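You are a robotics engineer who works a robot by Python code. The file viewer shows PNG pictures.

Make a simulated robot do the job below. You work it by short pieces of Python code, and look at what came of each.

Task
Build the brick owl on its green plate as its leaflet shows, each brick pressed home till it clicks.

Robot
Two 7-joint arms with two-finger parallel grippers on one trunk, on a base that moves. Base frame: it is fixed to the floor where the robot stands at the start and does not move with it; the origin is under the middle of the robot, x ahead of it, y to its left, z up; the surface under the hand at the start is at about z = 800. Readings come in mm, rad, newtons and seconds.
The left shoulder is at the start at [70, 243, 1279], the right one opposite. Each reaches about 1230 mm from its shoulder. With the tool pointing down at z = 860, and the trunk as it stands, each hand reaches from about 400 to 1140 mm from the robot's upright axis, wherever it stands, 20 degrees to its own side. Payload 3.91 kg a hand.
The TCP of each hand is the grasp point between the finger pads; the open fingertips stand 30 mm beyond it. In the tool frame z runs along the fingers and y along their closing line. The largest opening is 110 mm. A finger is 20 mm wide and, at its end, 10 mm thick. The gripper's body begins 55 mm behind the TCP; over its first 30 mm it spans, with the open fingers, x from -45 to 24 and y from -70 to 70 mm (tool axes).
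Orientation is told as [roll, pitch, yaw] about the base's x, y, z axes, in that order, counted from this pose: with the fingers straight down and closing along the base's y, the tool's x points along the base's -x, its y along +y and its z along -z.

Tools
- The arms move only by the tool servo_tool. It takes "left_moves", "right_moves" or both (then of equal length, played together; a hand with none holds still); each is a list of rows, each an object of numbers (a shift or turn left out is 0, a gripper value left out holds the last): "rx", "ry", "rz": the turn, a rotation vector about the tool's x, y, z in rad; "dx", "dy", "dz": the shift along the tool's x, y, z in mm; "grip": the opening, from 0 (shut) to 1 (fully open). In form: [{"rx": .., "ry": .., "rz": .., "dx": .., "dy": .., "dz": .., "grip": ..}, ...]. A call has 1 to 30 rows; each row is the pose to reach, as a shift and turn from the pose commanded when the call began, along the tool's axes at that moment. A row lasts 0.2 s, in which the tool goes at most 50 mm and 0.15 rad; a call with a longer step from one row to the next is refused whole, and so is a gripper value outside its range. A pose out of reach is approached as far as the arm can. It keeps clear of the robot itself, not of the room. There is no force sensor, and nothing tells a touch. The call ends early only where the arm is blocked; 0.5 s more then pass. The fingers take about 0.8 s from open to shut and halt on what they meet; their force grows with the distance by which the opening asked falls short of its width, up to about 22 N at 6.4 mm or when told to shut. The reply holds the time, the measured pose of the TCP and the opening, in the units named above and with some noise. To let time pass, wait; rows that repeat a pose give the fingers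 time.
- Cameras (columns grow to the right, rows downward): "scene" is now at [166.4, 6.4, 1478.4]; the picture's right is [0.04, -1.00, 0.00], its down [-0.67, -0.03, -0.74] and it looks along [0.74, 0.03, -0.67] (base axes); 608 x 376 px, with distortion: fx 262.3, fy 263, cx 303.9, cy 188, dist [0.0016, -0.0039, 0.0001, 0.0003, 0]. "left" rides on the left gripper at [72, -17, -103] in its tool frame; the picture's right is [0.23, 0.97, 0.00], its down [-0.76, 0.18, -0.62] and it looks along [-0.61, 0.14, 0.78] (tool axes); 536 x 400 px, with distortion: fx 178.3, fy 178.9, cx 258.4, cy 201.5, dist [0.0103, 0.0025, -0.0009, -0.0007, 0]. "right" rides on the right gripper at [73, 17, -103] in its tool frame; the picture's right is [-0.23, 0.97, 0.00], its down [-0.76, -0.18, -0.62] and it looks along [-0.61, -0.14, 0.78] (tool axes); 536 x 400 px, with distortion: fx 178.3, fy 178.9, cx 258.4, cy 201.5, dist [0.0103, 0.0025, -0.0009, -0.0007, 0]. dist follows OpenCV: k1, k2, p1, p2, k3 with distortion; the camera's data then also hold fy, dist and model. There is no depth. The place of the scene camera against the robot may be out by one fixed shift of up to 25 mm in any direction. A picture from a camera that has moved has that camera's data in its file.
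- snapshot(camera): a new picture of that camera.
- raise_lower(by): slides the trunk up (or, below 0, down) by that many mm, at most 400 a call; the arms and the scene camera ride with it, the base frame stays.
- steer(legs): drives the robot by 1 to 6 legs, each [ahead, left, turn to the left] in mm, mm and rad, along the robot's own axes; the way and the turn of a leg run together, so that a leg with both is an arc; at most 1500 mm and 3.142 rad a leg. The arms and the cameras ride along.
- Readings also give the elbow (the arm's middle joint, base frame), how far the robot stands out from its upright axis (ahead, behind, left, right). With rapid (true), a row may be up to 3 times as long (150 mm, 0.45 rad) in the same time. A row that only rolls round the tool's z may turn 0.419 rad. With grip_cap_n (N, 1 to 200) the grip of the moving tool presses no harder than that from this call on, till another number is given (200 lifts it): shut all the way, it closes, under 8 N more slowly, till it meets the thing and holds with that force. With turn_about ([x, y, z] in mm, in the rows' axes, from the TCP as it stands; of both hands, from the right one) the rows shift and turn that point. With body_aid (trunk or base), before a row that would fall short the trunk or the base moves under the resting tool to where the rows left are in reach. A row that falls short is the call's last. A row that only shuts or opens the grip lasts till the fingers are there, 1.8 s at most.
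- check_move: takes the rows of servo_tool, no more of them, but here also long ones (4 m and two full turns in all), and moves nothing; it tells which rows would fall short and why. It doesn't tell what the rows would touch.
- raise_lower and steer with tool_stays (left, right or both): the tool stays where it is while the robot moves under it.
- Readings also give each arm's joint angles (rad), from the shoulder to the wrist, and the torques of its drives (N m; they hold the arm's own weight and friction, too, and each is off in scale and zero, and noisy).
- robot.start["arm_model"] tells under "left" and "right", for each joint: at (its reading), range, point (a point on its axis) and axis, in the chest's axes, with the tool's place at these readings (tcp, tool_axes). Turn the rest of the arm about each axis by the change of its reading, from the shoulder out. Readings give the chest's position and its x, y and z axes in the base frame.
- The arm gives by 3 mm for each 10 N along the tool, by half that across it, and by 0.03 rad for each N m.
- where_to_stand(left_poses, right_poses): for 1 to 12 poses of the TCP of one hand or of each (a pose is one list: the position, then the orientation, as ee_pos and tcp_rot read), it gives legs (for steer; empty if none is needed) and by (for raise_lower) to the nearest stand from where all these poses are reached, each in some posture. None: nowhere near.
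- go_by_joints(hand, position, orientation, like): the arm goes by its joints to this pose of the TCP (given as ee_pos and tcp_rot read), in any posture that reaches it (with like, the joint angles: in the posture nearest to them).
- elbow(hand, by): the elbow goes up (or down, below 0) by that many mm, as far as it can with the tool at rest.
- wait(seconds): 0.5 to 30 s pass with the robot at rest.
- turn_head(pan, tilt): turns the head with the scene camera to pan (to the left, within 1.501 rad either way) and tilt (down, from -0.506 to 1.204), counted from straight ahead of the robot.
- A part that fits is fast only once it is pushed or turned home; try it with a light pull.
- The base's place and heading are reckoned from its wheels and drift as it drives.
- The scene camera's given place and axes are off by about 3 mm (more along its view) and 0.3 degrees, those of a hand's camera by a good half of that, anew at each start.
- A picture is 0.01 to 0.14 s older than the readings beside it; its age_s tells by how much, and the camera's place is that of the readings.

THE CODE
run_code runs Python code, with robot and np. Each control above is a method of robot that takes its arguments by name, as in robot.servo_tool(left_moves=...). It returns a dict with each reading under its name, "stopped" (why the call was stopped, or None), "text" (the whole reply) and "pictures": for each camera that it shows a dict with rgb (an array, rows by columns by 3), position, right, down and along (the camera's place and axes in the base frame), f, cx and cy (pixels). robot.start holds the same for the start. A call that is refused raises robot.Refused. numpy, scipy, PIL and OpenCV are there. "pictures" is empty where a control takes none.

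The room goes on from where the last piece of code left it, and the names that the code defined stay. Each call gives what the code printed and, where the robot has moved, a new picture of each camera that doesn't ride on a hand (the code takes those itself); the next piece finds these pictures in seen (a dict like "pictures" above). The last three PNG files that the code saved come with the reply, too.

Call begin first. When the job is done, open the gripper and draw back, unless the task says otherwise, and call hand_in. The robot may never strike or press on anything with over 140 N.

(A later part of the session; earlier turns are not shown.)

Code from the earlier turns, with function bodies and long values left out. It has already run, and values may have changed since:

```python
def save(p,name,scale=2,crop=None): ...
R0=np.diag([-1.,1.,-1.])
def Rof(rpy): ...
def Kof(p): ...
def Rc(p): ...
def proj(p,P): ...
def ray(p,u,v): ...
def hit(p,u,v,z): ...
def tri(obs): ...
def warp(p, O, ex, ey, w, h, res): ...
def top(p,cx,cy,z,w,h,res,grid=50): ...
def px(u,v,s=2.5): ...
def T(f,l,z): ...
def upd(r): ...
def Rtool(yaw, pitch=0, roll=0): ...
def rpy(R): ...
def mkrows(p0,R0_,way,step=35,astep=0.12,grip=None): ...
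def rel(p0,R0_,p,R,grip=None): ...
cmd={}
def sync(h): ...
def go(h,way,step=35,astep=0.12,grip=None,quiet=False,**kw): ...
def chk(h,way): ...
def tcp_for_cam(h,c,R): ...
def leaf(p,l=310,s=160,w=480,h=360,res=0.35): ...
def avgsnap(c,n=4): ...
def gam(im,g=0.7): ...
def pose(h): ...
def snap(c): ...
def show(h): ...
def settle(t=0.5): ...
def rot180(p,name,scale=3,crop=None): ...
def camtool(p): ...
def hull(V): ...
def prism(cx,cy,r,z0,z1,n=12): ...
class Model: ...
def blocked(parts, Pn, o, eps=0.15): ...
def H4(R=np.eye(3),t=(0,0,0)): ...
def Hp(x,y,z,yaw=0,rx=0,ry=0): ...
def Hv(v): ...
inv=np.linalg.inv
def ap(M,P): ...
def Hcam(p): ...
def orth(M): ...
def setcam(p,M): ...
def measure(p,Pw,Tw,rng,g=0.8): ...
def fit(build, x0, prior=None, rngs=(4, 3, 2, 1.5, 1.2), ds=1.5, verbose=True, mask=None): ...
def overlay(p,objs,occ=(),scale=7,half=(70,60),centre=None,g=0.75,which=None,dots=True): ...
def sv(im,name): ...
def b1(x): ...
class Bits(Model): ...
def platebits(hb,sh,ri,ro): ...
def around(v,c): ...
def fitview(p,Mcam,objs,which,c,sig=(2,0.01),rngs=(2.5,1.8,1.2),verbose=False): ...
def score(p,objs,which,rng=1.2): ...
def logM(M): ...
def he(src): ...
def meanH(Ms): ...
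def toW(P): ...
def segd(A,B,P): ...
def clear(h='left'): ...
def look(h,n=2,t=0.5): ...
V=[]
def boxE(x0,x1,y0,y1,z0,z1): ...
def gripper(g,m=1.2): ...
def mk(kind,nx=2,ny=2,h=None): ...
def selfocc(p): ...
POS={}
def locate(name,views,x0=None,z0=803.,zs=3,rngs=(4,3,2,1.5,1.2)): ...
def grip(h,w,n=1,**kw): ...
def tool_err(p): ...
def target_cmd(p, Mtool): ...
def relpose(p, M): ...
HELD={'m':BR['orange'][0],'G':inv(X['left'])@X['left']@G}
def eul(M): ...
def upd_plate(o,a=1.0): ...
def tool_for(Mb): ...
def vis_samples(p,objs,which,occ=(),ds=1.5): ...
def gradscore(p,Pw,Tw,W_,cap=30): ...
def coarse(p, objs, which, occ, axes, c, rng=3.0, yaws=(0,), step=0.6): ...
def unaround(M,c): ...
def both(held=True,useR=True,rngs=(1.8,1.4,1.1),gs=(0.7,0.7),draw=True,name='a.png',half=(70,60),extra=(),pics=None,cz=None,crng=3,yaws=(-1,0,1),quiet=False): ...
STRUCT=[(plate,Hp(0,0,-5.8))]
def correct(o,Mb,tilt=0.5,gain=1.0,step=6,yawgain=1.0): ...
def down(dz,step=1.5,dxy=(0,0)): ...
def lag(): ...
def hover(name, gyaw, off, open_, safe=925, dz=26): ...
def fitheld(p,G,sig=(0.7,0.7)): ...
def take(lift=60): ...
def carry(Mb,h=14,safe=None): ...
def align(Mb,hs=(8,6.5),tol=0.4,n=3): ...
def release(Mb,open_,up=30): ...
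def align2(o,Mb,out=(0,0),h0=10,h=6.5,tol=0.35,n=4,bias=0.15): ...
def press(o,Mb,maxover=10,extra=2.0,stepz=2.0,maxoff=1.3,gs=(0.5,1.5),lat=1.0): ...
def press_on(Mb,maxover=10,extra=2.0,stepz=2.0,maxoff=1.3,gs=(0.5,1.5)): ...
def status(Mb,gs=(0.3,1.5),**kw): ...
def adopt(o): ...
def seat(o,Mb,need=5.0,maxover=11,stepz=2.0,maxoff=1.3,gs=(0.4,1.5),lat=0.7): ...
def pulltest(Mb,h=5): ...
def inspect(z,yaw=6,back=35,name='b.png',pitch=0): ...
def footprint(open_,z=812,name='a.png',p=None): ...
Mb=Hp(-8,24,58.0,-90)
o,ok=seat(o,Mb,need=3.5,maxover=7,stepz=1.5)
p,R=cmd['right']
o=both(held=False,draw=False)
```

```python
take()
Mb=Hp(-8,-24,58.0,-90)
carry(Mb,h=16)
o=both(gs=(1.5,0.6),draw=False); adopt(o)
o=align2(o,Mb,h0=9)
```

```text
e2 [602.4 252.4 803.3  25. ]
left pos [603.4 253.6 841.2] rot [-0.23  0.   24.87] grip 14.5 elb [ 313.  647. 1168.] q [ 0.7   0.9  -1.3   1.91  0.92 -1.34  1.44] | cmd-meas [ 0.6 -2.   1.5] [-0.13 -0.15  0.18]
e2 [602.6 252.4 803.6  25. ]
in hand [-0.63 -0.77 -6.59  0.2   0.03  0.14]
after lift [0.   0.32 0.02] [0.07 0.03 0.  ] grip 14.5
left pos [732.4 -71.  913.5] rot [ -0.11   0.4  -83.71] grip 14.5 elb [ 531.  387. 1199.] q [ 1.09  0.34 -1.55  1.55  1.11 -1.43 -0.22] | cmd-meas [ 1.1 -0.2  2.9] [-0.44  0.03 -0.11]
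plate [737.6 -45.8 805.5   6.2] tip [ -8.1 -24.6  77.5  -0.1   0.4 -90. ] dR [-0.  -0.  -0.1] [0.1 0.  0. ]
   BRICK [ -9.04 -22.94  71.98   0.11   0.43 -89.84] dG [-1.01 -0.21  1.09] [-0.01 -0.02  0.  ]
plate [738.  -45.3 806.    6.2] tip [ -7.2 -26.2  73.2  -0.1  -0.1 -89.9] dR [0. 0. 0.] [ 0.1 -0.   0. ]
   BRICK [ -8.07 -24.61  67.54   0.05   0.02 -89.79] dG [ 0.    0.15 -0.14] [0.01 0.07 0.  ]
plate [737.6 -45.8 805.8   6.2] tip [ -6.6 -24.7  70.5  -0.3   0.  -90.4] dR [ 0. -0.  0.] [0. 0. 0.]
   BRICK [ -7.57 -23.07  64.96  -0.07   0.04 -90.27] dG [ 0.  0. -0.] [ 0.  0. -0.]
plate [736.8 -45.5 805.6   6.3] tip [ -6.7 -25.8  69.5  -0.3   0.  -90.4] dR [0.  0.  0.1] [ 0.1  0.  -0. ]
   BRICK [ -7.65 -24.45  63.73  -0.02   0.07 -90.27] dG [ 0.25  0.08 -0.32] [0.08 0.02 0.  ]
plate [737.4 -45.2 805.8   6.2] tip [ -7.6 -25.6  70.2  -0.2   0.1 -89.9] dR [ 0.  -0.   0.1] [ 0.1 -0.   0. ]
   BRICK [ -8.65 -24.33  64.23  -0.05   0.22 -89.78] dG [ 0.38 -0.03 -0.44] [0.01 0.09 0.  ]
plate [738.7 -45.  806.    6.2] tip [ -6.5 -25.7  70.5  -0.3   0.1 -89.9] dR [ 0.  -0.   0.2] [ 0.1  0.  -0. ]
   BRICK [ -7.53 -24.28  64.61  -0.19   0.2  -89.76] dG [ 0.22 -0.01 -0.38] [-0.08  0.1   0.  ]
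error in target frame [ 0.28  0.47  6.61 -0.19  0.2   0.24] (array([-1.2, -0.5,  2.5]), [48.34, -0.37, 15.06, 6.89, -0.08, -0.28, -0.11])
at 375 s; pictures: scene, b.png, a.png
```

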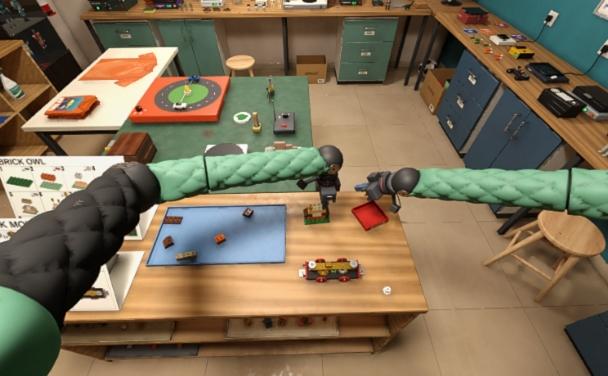

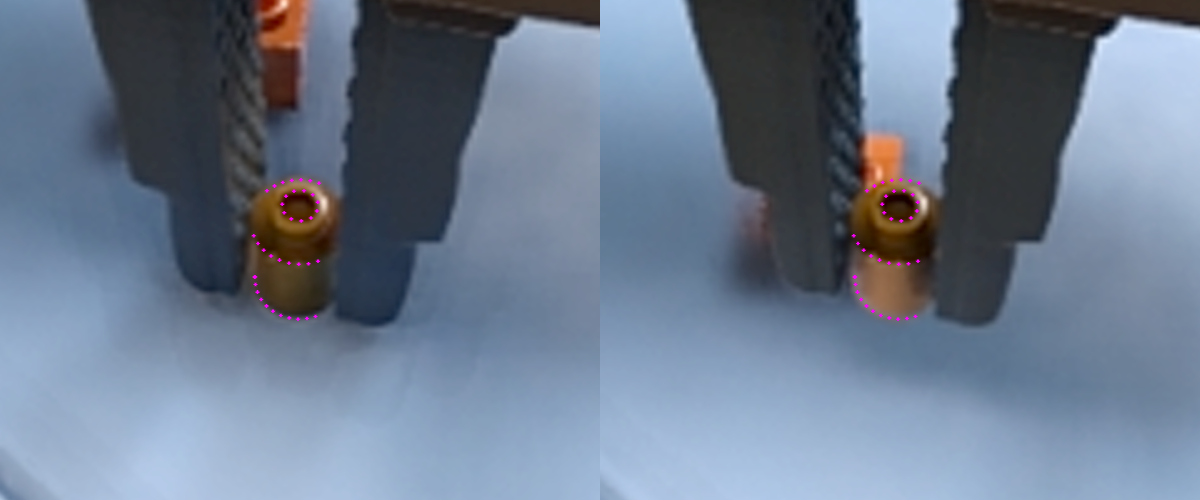

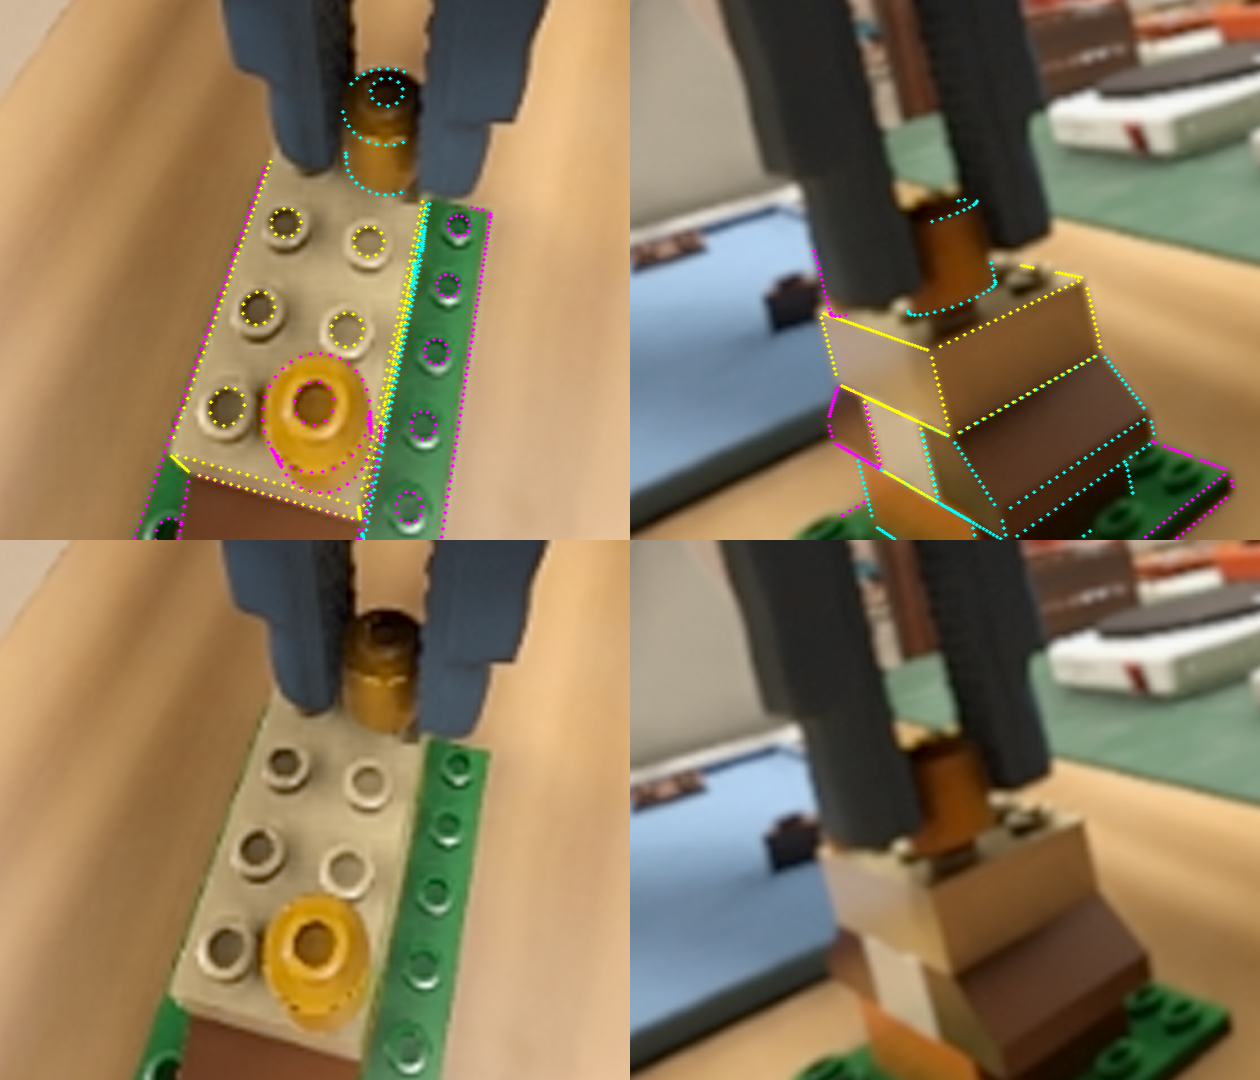

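```python
o,ok=seat(o,Mb,need=3.5,maxover=7,stepz=1.5,lat=0.6)
if ok: print(pulltest(Mb,h=4.5))
import os
if ok: os.remove('a.png')
```

```text
brick [-0.75 -0.11  4.1  -0.12  0.15  0.2 ] overtravel 0.6 dG [0. 0. 0.] [0. 0. 0.] plate [737.6 -45.8   6.2] tipz 67.6
brick [-0.67 -0.03  3.61 -0.12  0.13  0.2 ] overtravel 1.6 dG [0. 0. 0.] [0. 0. 0.] plate [737.6 -45.8   6.2] tipz 67.1
brick [-0.25 -0.4   2.51  0.3   0.76  0.05] overtravel 2.0 dG [ 0.2  0.  -0.2] [0.4 0.6 0. ] plate [738.8 -45.3   6.4] tipz 66.3
brick [-0.38 -0.42  1.5   0.05  0.28 -0.01] overtravel 2.5 dG [ 0.1  0.  -0.1] [0.2 0.1 0. ] plate [737.6 -45.1   6.5] tipz 65.0
brick [-0.26 -0.48  0.47  0.11  0.58  0.  ] overtravel 3.0 dG [ 0.2 -0.  -0.2] [0.2 0.4 0. ] plate [738.8 -45.7   6.5] tipz 64.2
brick [-0.27 -0.44  0.46  0.08  0.43 -0.02] overtravel 4.5 dG [ 0.2  0.  -0.2] [0.2 0.2 0. ] plate [738.8 -45.8   6.5] tipz 64.1
HOME
pull test: brick in target frame [-0.19 -0.49  0.31 -0.05  0.23 -0.02] plate lifted 4.0
True
at 388 s; pictures: scene, b.png
```

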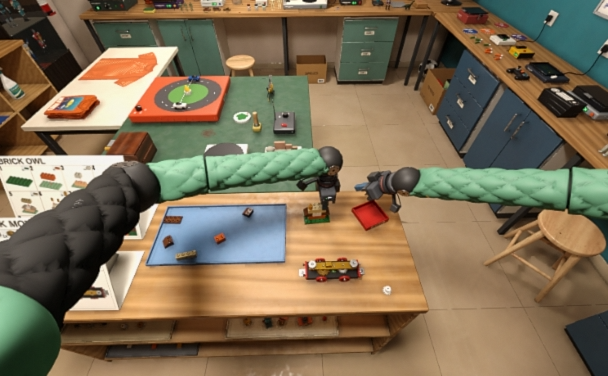

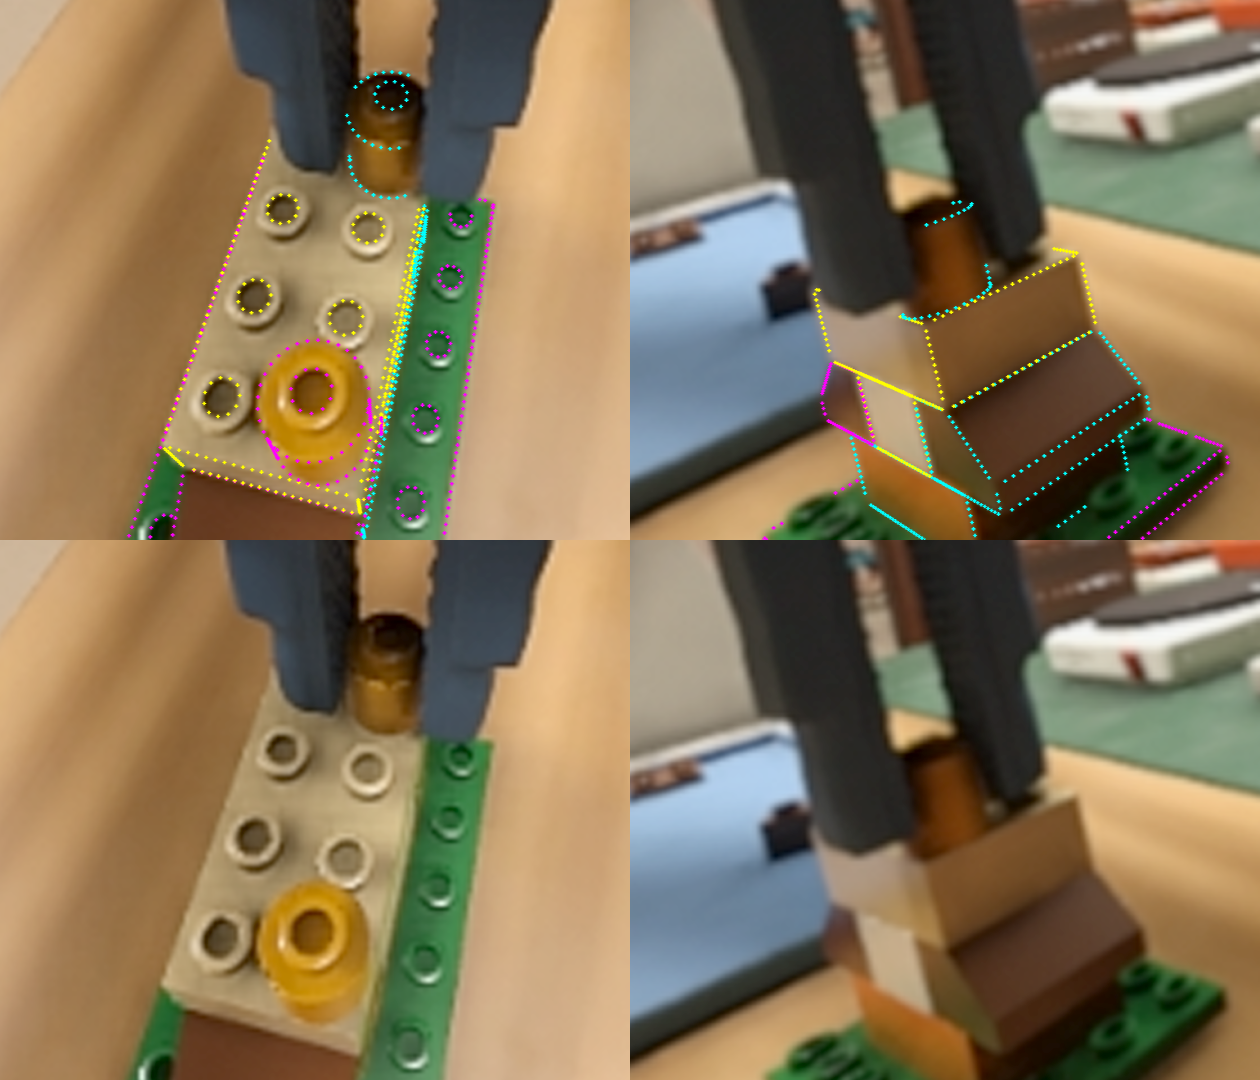

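```python
release(Mb,30,up=35)
hover('beak',0,(-12,0,3.6),46,safe=945)
```

```text
plate [738.1 -45.2 806.1   6.5] tip [ -7.3 -24.2  97.8  -0.3   0.2 -90.7] dR [0.  0.3 0. ] [ 0.1 -0.  -0.2]
left pos [645.8 304.5 862.8] rot [  -0.17   -0.17 -147.14] grip 45.8 elb [ 366.  664. 1278.] q [ 1.1   0.96 -1.72  1.85  1.12 -1.15 -1.56] | cmd-meas [ 0.2 -1.4  0.8] [-0.05 -0.24 -0.03]
{'fore': 78, 'hand': 186, 'cam': 188}
beak [ 635.   296.7  802.6 -147.2]
at 399 s; pictures: scene, a.png
```

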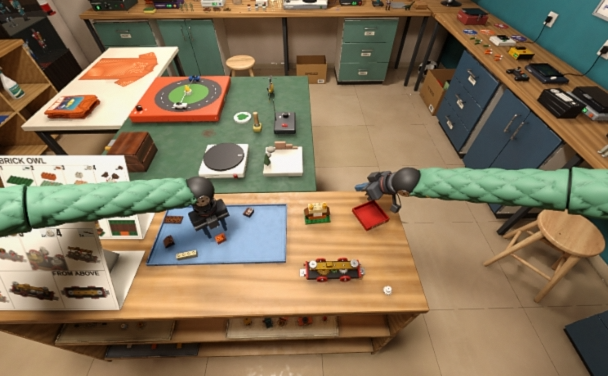

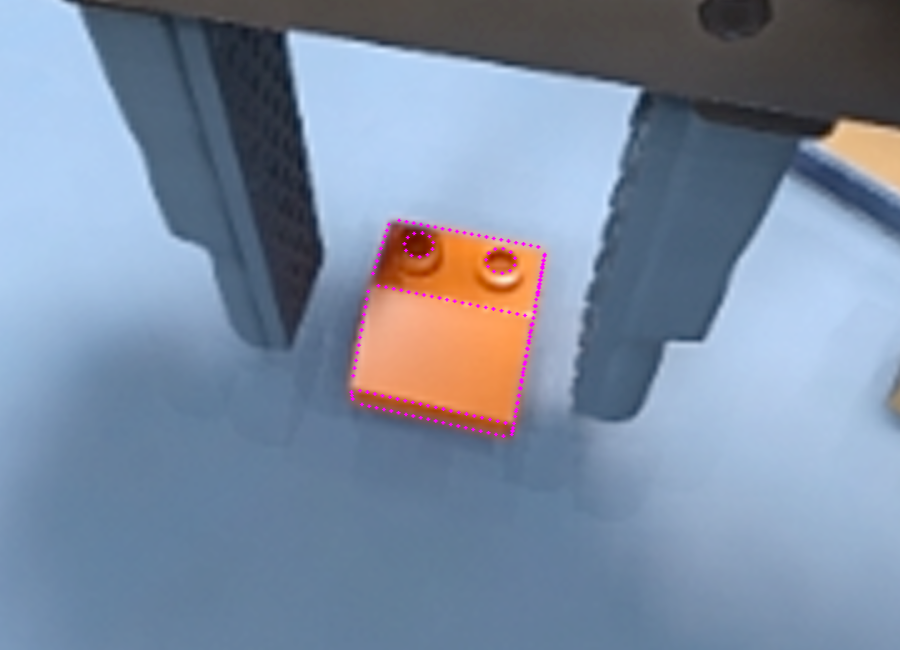

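```python
HELD['off']=(-12.4,0,3.6)
take()
Mb=Hp(-16,0,58.0,0)
carry(Hp(-18,0,0)@Mb,h=16,safe=950)
o=both(gs=(1.5,0.8)); adopt(o)
print('beak in hand',eul(inv(o['tool']@H4(R0,[0,0,30]))@o['brick']).round(2))
```

```text
beak [ 635.6  297.3  802.9 -147.5]
left pos [645.9 304.9 836.3] rot [   0.06    0.11 -147.54] grip 30.7 elb [ 373.  656. 1270.] q [ 1.08  0.94 -1.74  1.81  1.1  -1.11 -1.56] | cmd-meas [ 0.2 -2.   0.7] [-0.28 -0.09 -0.19]
beak [ 634.2  297.6  803.7 -148.6]
in hand [12.91 -0.6  -2.33 -0.03 -0.14 -1.  ]
after lift [ 0.1   0.02 -0.12] [-0.03  0.24  0.02] grip 30.7
left pos [690.6 -50.7 910.3] rot [0.29 0.   7.39] grip 31.0 elb [ 487.  413. 1140.] q [ 0.93  0.39 -1.39  1.67  0.97 -1.55  1.36] | cmd-meas [0.9 0.6 1.9] [-0.27  0.11  0.09]
plate [738.2 -46.  805.7   6.5] tip [-48.3   1.3  74.3   0.3  -0.    0.8] dR [-0.2 -0.5  0.3] [ 0.1 -0.1 -0. ]
   BRICK [-36.39   0.75  73.32   0.04  -0.19  -0.32] dG [-1.03 -0.12  1.32] [-0.2  -0.02 -0.1 ]
beak in hand [11.88 -0.7  -1.   -0.23 -0.16 -1.1 ]
at 414 s; pictures: scene, b.png, a.png
```

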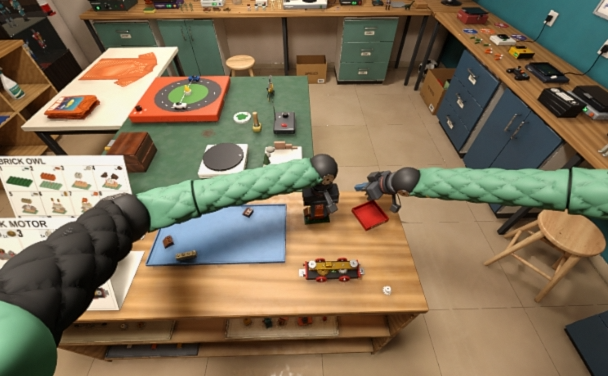

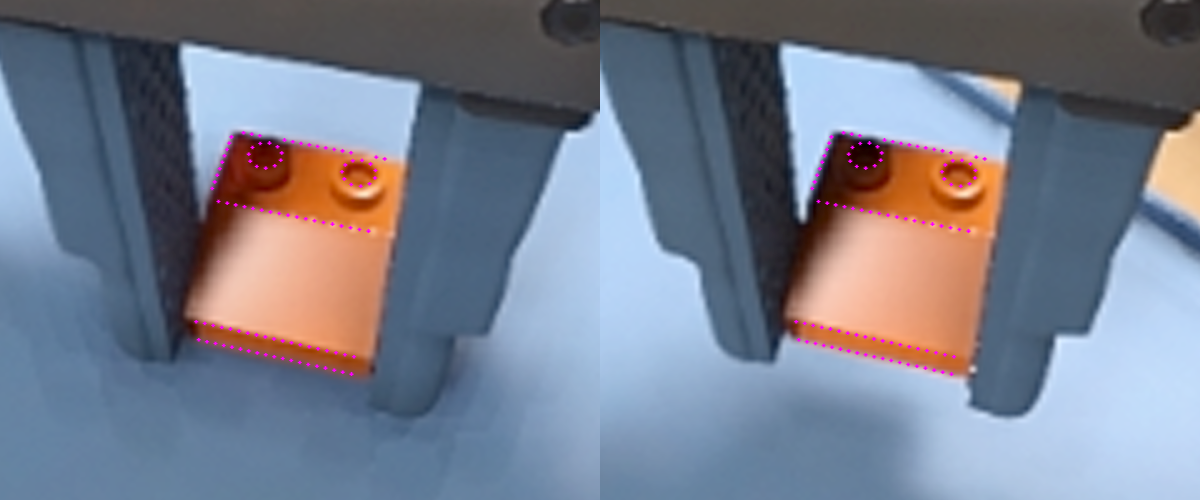

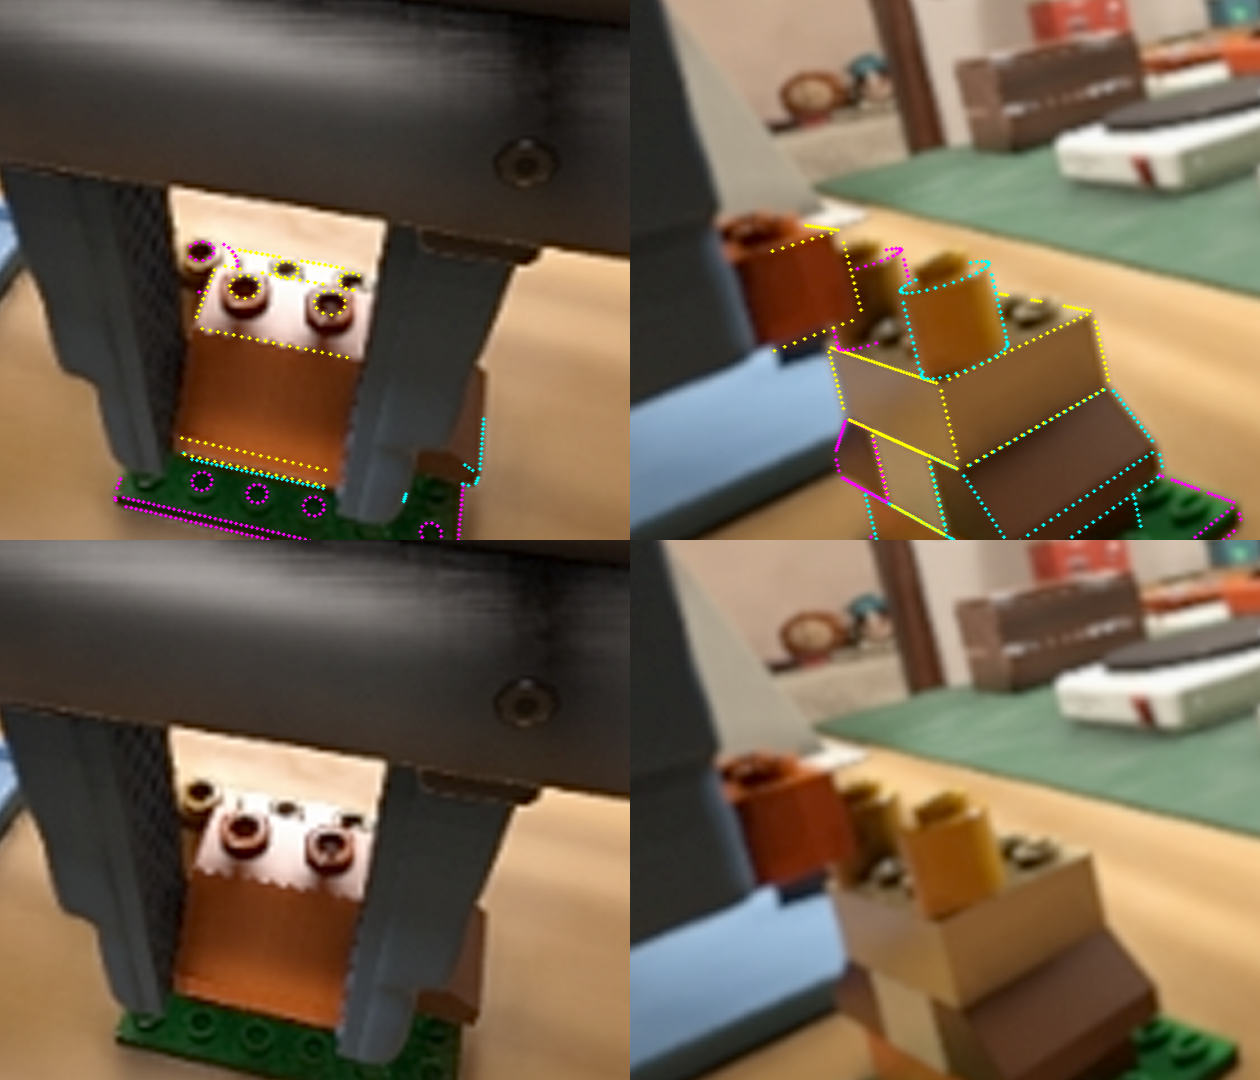

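```python
upd_plate(o)
for dx,h in ((-14,7.5),(-10,7.2),(-5,7),(-1.5,7)):
    correct(o,Hp(dx,0,h)@Mb,tilt=0.3,step=2.5,yawgain=0.5); o=both(crng=1.8,gs=(0.4,0.8),draw=(dx>-2))
    if abs(o['brick'][1,3])>1.2 and dx>-12: print('check');break
```

```text
plate [738.7 -45.8 806.3   6.5] tip [-42.    1.1  66.3   0.4  -0.    1.2] dR [-0.1 -0.1  0.1] [0.  0.  0.1]
   BRICK [-30.19   0.68  65.39   0.2   -0.06  -0.08] dG [-0.09  0.03  0.05] [ 0.04  0.11 -0.22]
plate [737.9 -45.2 805.6   6.4] tip [-37.    0.7  65.5   0.4   0.    1.3] dR [-0.  -0.1 -0.1] [0.  0.  0.1]
   BRICK [-25.09   0.23  64.53   0.14  -0.14   0.12] dG [-0.03 -0.09  0.05] [-0.06 -0.03 -0.11]
plate [739.3 -46.4 806.3   6.6] tip [-32.2   0.8  65.4   0.4  -0.    1.1] dR [-0.2  0.7 -0.1] [ 0.   0.  -0.1]
   BRICK [-20.22   0.12  64.38   0.16  -0.14  -0.1 ] dG [ 0.05 -0.19 -0.03] [ 0.02  0.03 -0.1 ]
plate [738.2 -46.4 806.5   6.6] tip [-30.4   0.8  66.4   0.4   0.    1.1] dR [-0.1  0.7 -0.1] [ 0.   0.  -0.1]
   BRICK [-18.44   0.21  65.3    0.15  -0.02   0.06] dG [ 0.09 -0.15 -0.08] [-0.03  0.1   0.08]
at 422 s; pictures: scene, a.png
```

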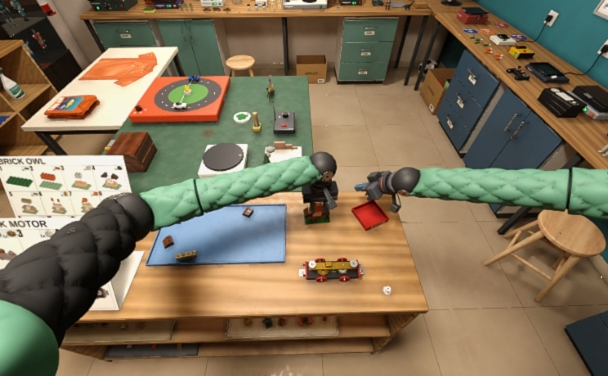

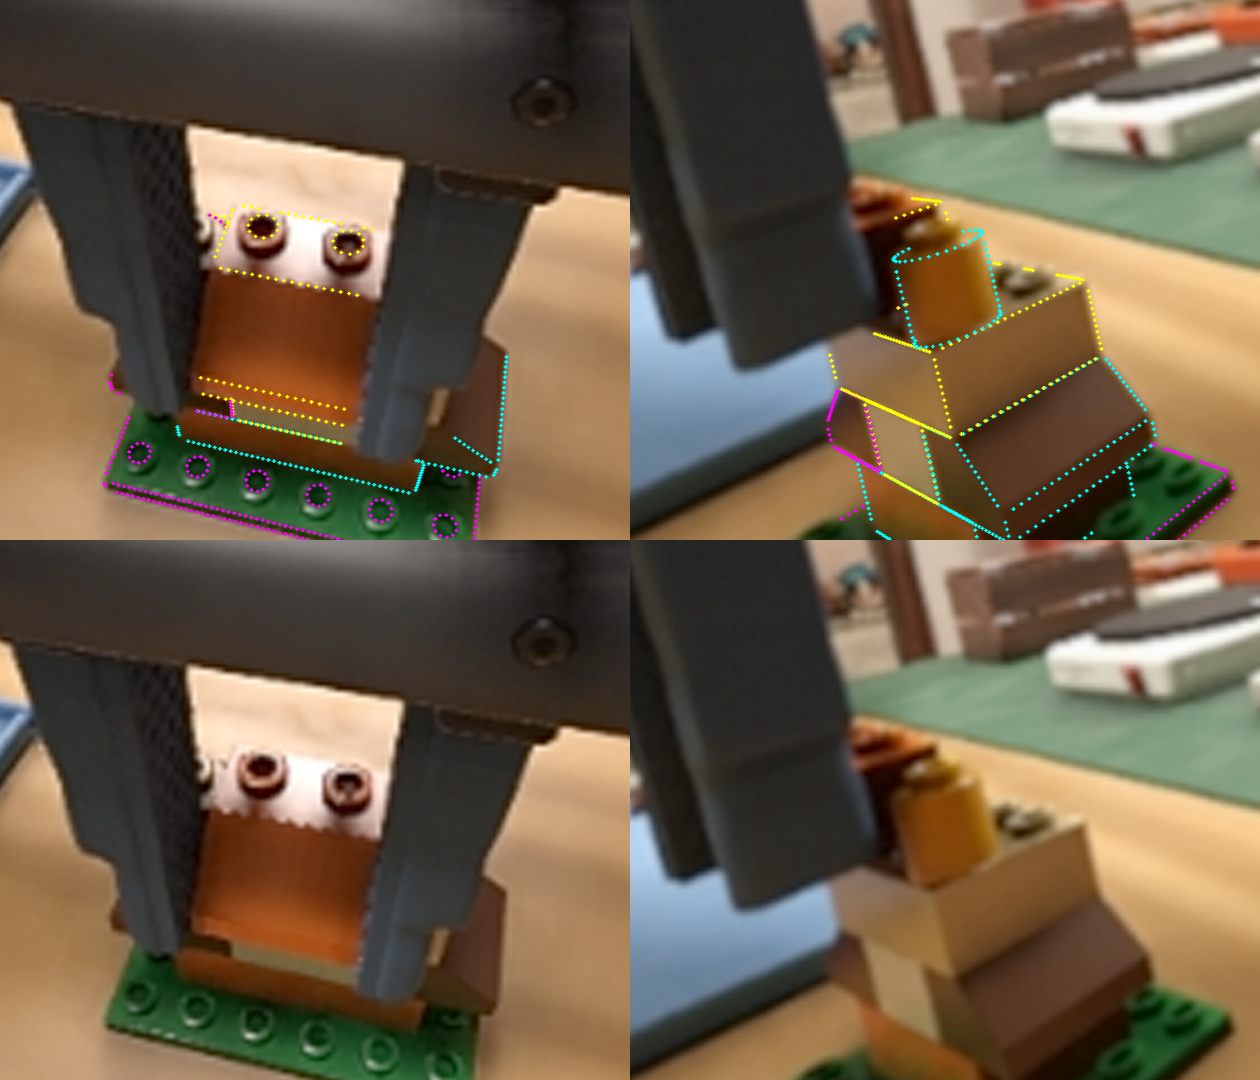

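```python
for k in range(4):
    correct(o,Hp(0,0,6.3)@Mb,tilt=0.2,step=2,gain=0.9,yawgain=0.5); o=both(crng=1.8,gs=(0.4,0.8))
    e=eul(inv(Mb)@o['brick'])
    if np.abs(e[:2]).max()<0.35: break
print(e.round(2))
```

```text
plate [738.6 -45.9 806.1   6.6] tip [-28.    0.8  65.   -0.1   0.2   1.1] dR [-0.1  0.7 -0.2] [ 0.  -0.  -0.1]
   BRICK [-16.05   0.3   63.95  -0.5    0.05   0.1 ] dG [ 0.11 -0.04  0.03] [-0.16 -0.02  0.08]
[-0.05  0.3   5.95 -0.5   0.05  0.1 ]
at 423 s; pictures: scene, a.png
```

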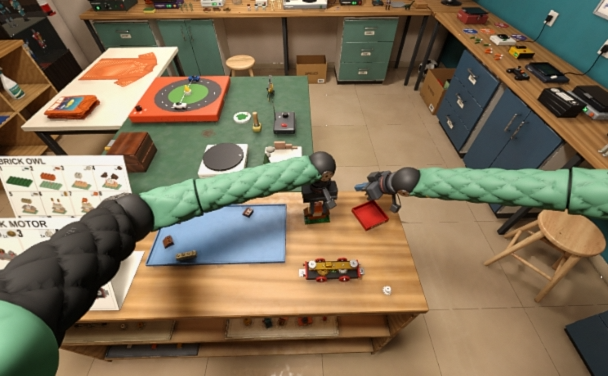

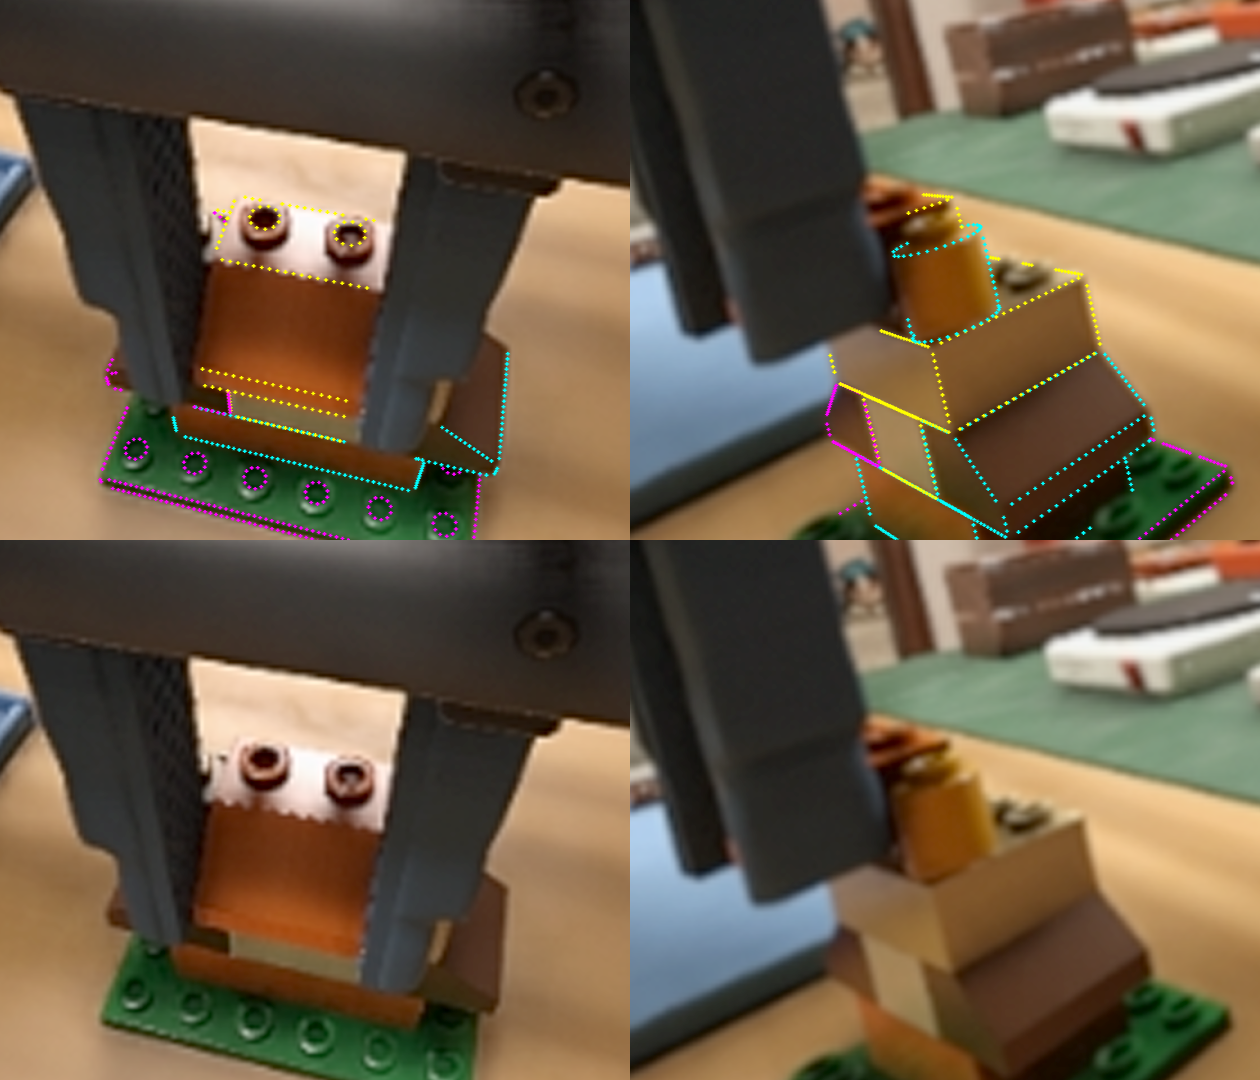

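```python
o,ok=seat(o,Mb,need=3.0,maxover=5.5,stepz=1.3,lat=0.6,gs=(0.5,2.5))
```

```text
brick [ 0.07  0.27  3.8  -0.7   0.43  0.02] overtravel 0.3 dG [ 0.1 -0.1 -0.1] [-0.3  0.4  0.1] plate [738.7 -45.6   6.7] tipz 63.0
brick [ 0.43 -0.21  2.66 -0.41  0.04  0.1 ] overtravel 0.5 dG [ 0.2 -0.2 -0.1] [-0.1  0.1  0.2] plate [738.3 -46.4   6.7] tipz 61.8
brick [ 0.52 -0.2   1.68 -0.02  0.5   0.04] overtravel 0.8 dG [ 0.1 -0.2 -0.3] [0.3 0.7 0.2] plate [737.6 -46.5   6.8] tipz 61.0
brick [ 0.58 -0.17  1.66 -0.23  0.43  0.13] overtravel 2.1 dG [ 0.1 -0.1 -0.2] [0.1 0.6 0.3] plate [737.6 -46.5   6.8] tipz 60.9
brick [ 0.36 -0.02  1.16 -0.24  0.29  0.37] overtravel 2.9 dG [ 0.1 -0.1 -0.2] [0.1 0.4 0.5] plate [737.2 -46.4   6.8] tipz 60.3
brick [ 0.2  -0.11 -0.26 -0.42  0.12 -0.17] overtravel 2.7 dG [ 0.1 -0.2 -0.1] [-0.   0.2 -0. ] plate [737.3 -47.1   6.8] tipz 58.8
brick [ 0.18 -0.15 -0.35 -0.39  0.02 -0.18] overtravel 3.9 dG [ 0.1 -0.2 -0.1] [-0.1  0.2 -0.1] plate [737.3 -47.    6.8] tipz 58.7
HOME
at 433 s; pictures: scene, a.png
```

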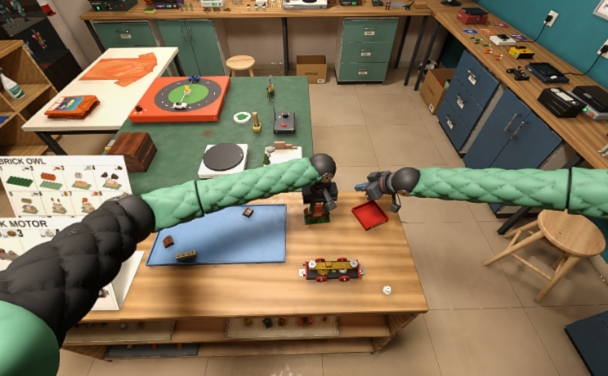

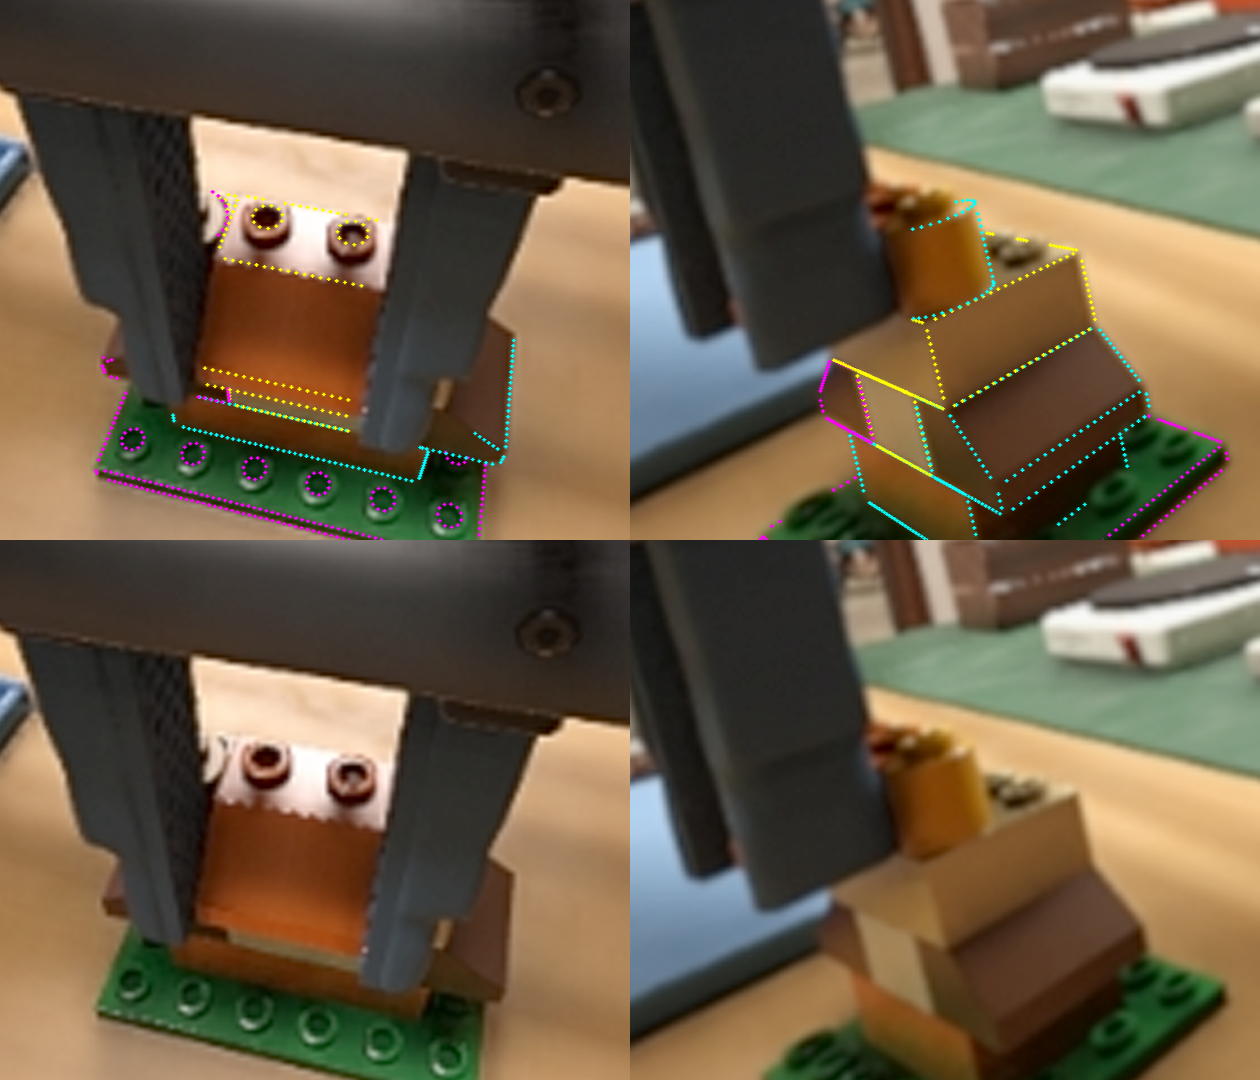

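```python
HELD['zfree']-=0.5
ok=pulltest(Mb,h=4.5); print(ok)
if ok:
    down(2.0); down(-1.5)
    grip('left',40); p,R=cmd['left']; go('left',[(p+[-4,-0.4,2],R),(p+[-6,-0.6,35],R)],step=5,quiet=True)
    STRUCT.append((HELD['m'],Mb))
    o=inspect(930,back=30,name='a.png'); upd_plate(o)
```

```text
pull test: brick in target frame [ 0.39 -0.17 -0.23 -0.33  0.16 -0.18] plate lifted 5.1
True
plate [738.2 -46.  805.8   6.5] tip [-30.7   1.8  91.4   0.2  -0.1  -0.6] dR [-0. -0.  0.] [ 0.  0. -0.]
at 443 s; pictures: scene, b.png, a.png
```

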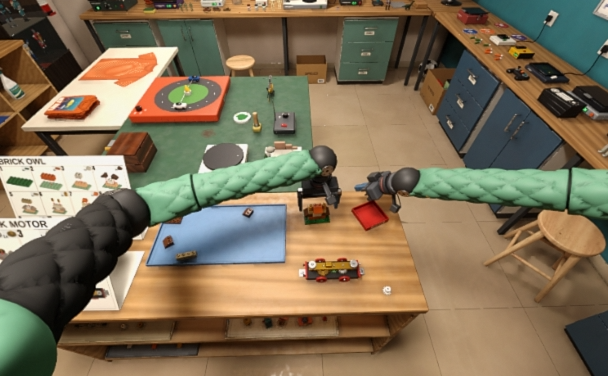

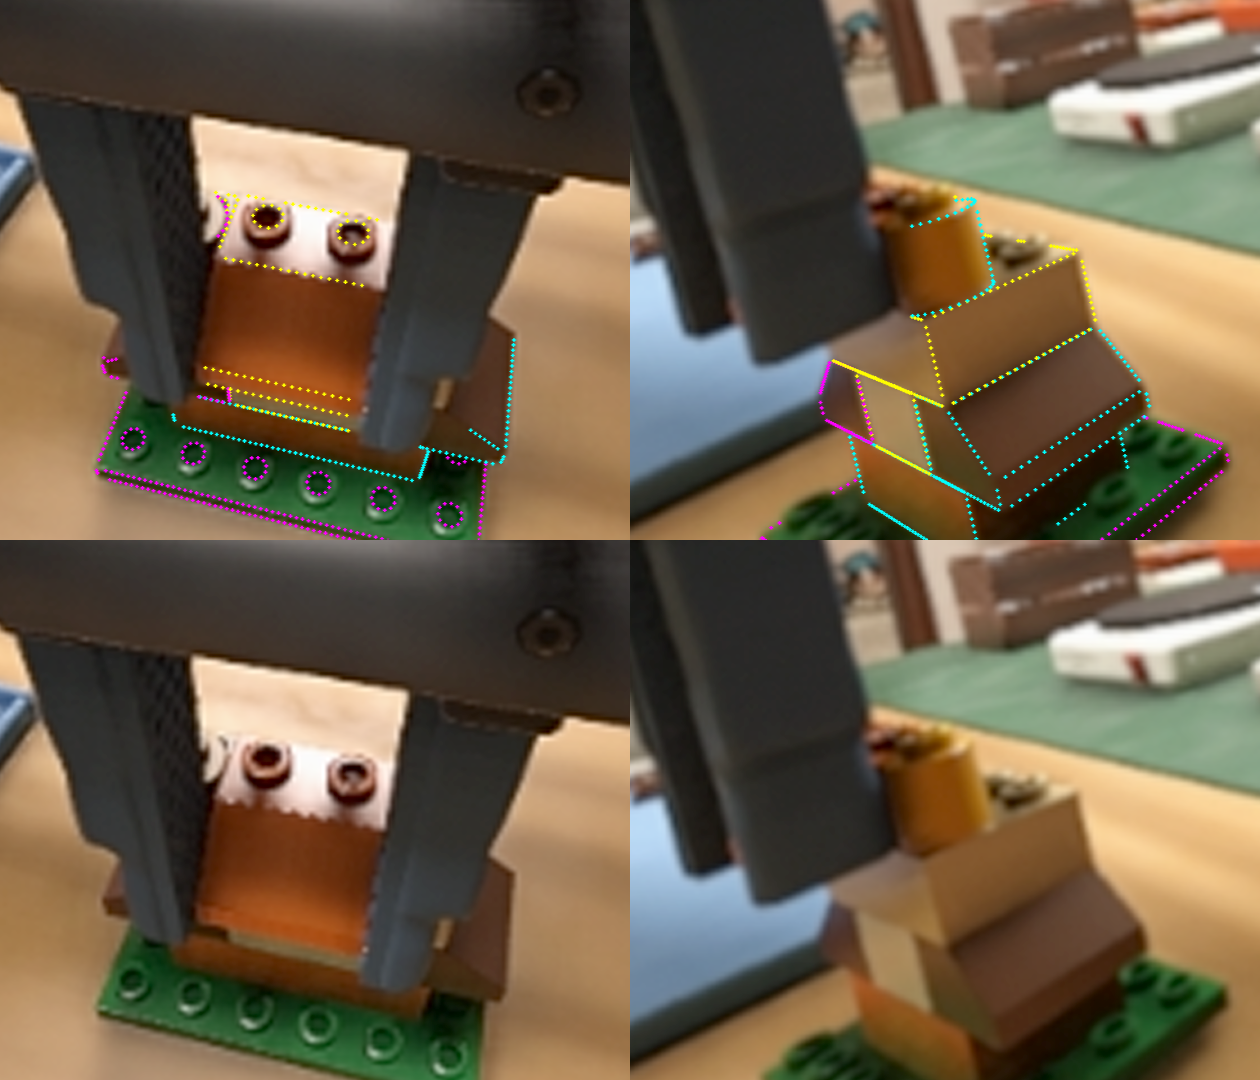

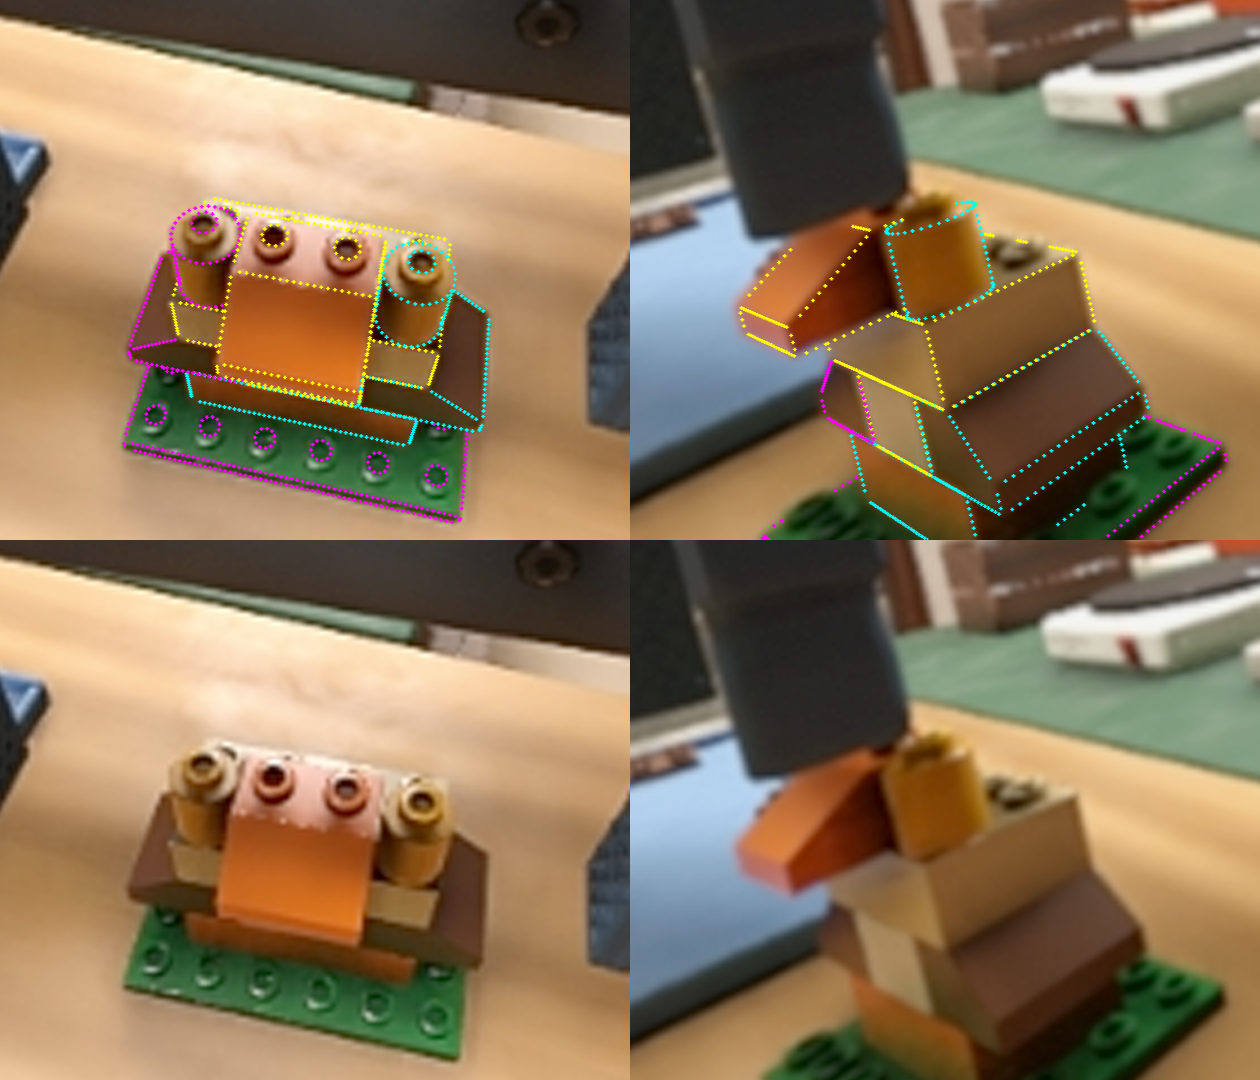

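```python
go('left',[([700,-45,960],Rtool(6)),([640,230,940],Rtool(10))],grip=82/110); print(clear())
r=upd(robot.elbow(hand='left',by=130)); settle(); print(r['stopped']); show('left'); print(clear())
for y in (290,340,385):
    go('left',[([600,y,930],Rtool(12))]); c=clear(); print(c)
    if min(c.values())<35: break
p=look('left'); V.append(p)
sv(top(p,630,430,823,220,220,0.25,10),'a.png')
```

```text
left pos [640.9 232.7 938.3] rot [ 0.06 -0.11 10.03] grip 81.5 elb [ 350.  643. 1209.] q [ 0.86  0.89 -1.3   1.97  1.05 -1.46  1.22] | cmd-meas [-0.9 -2.7  1.7] [-0.08  0.1  -0.03]
{'fore': 107, 'hand': 252, 'cam': 315}
None
left pos [640.5 231.6 940.2] rot [ 0.06 -0.11 10.03] grip 81.5 elb [ 420.  639. 1337.] q [ 1.32  0.89 -1.88  1.97  1.2  -1.18  1.36] | cmd-meas [-0.5 -1.6 -0.2] [-0.08  0.1  -0.03]
{'fore': 156, 'hand': 253, 'cam': 316}
left pos [599.1 290.6 928.4] rot [ 0.06  0.   11.92] grip 81.5 elb [ 369.  686. 1344.] q [ 1.31  1.01 -1.91  2.04  1.15 -1.14  1.35] | cmd-meas [ 0.9 -0.6  1.6] [-0.06 -0.01  0.08]
{'fore': 133, 'hand': 186, 'cam': 258}
left pos [600.  342.5 928.2] rot [ 0.17  0.   11.97] grip 81.5 elb [ 337.  707. 1356.] q [ 1.32  1.09 -1.92  2.02  1.17 -1.12  1.25] | cmd-meas [-0.  -2.5  1.8] [-0.17 -0.04  0.03]
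{'fore': 113, 'hand': 136, 'cam': 206}
left pos [601.3 385.  928.3] rot [ 0.29 -0.   11.97] grip 81.5 elb [ 308.  721. 1361.] q [ 1.31  1.15 -1.91  2.    1.19 -1.1   1.17] | cmd-meas [-1.3  0.   1.7] [-0.28 -0.06  0.03]
{'fore': 94, 'hand': 95, 'cam': 164}
at 452 s; pictures: scene, a.png
```

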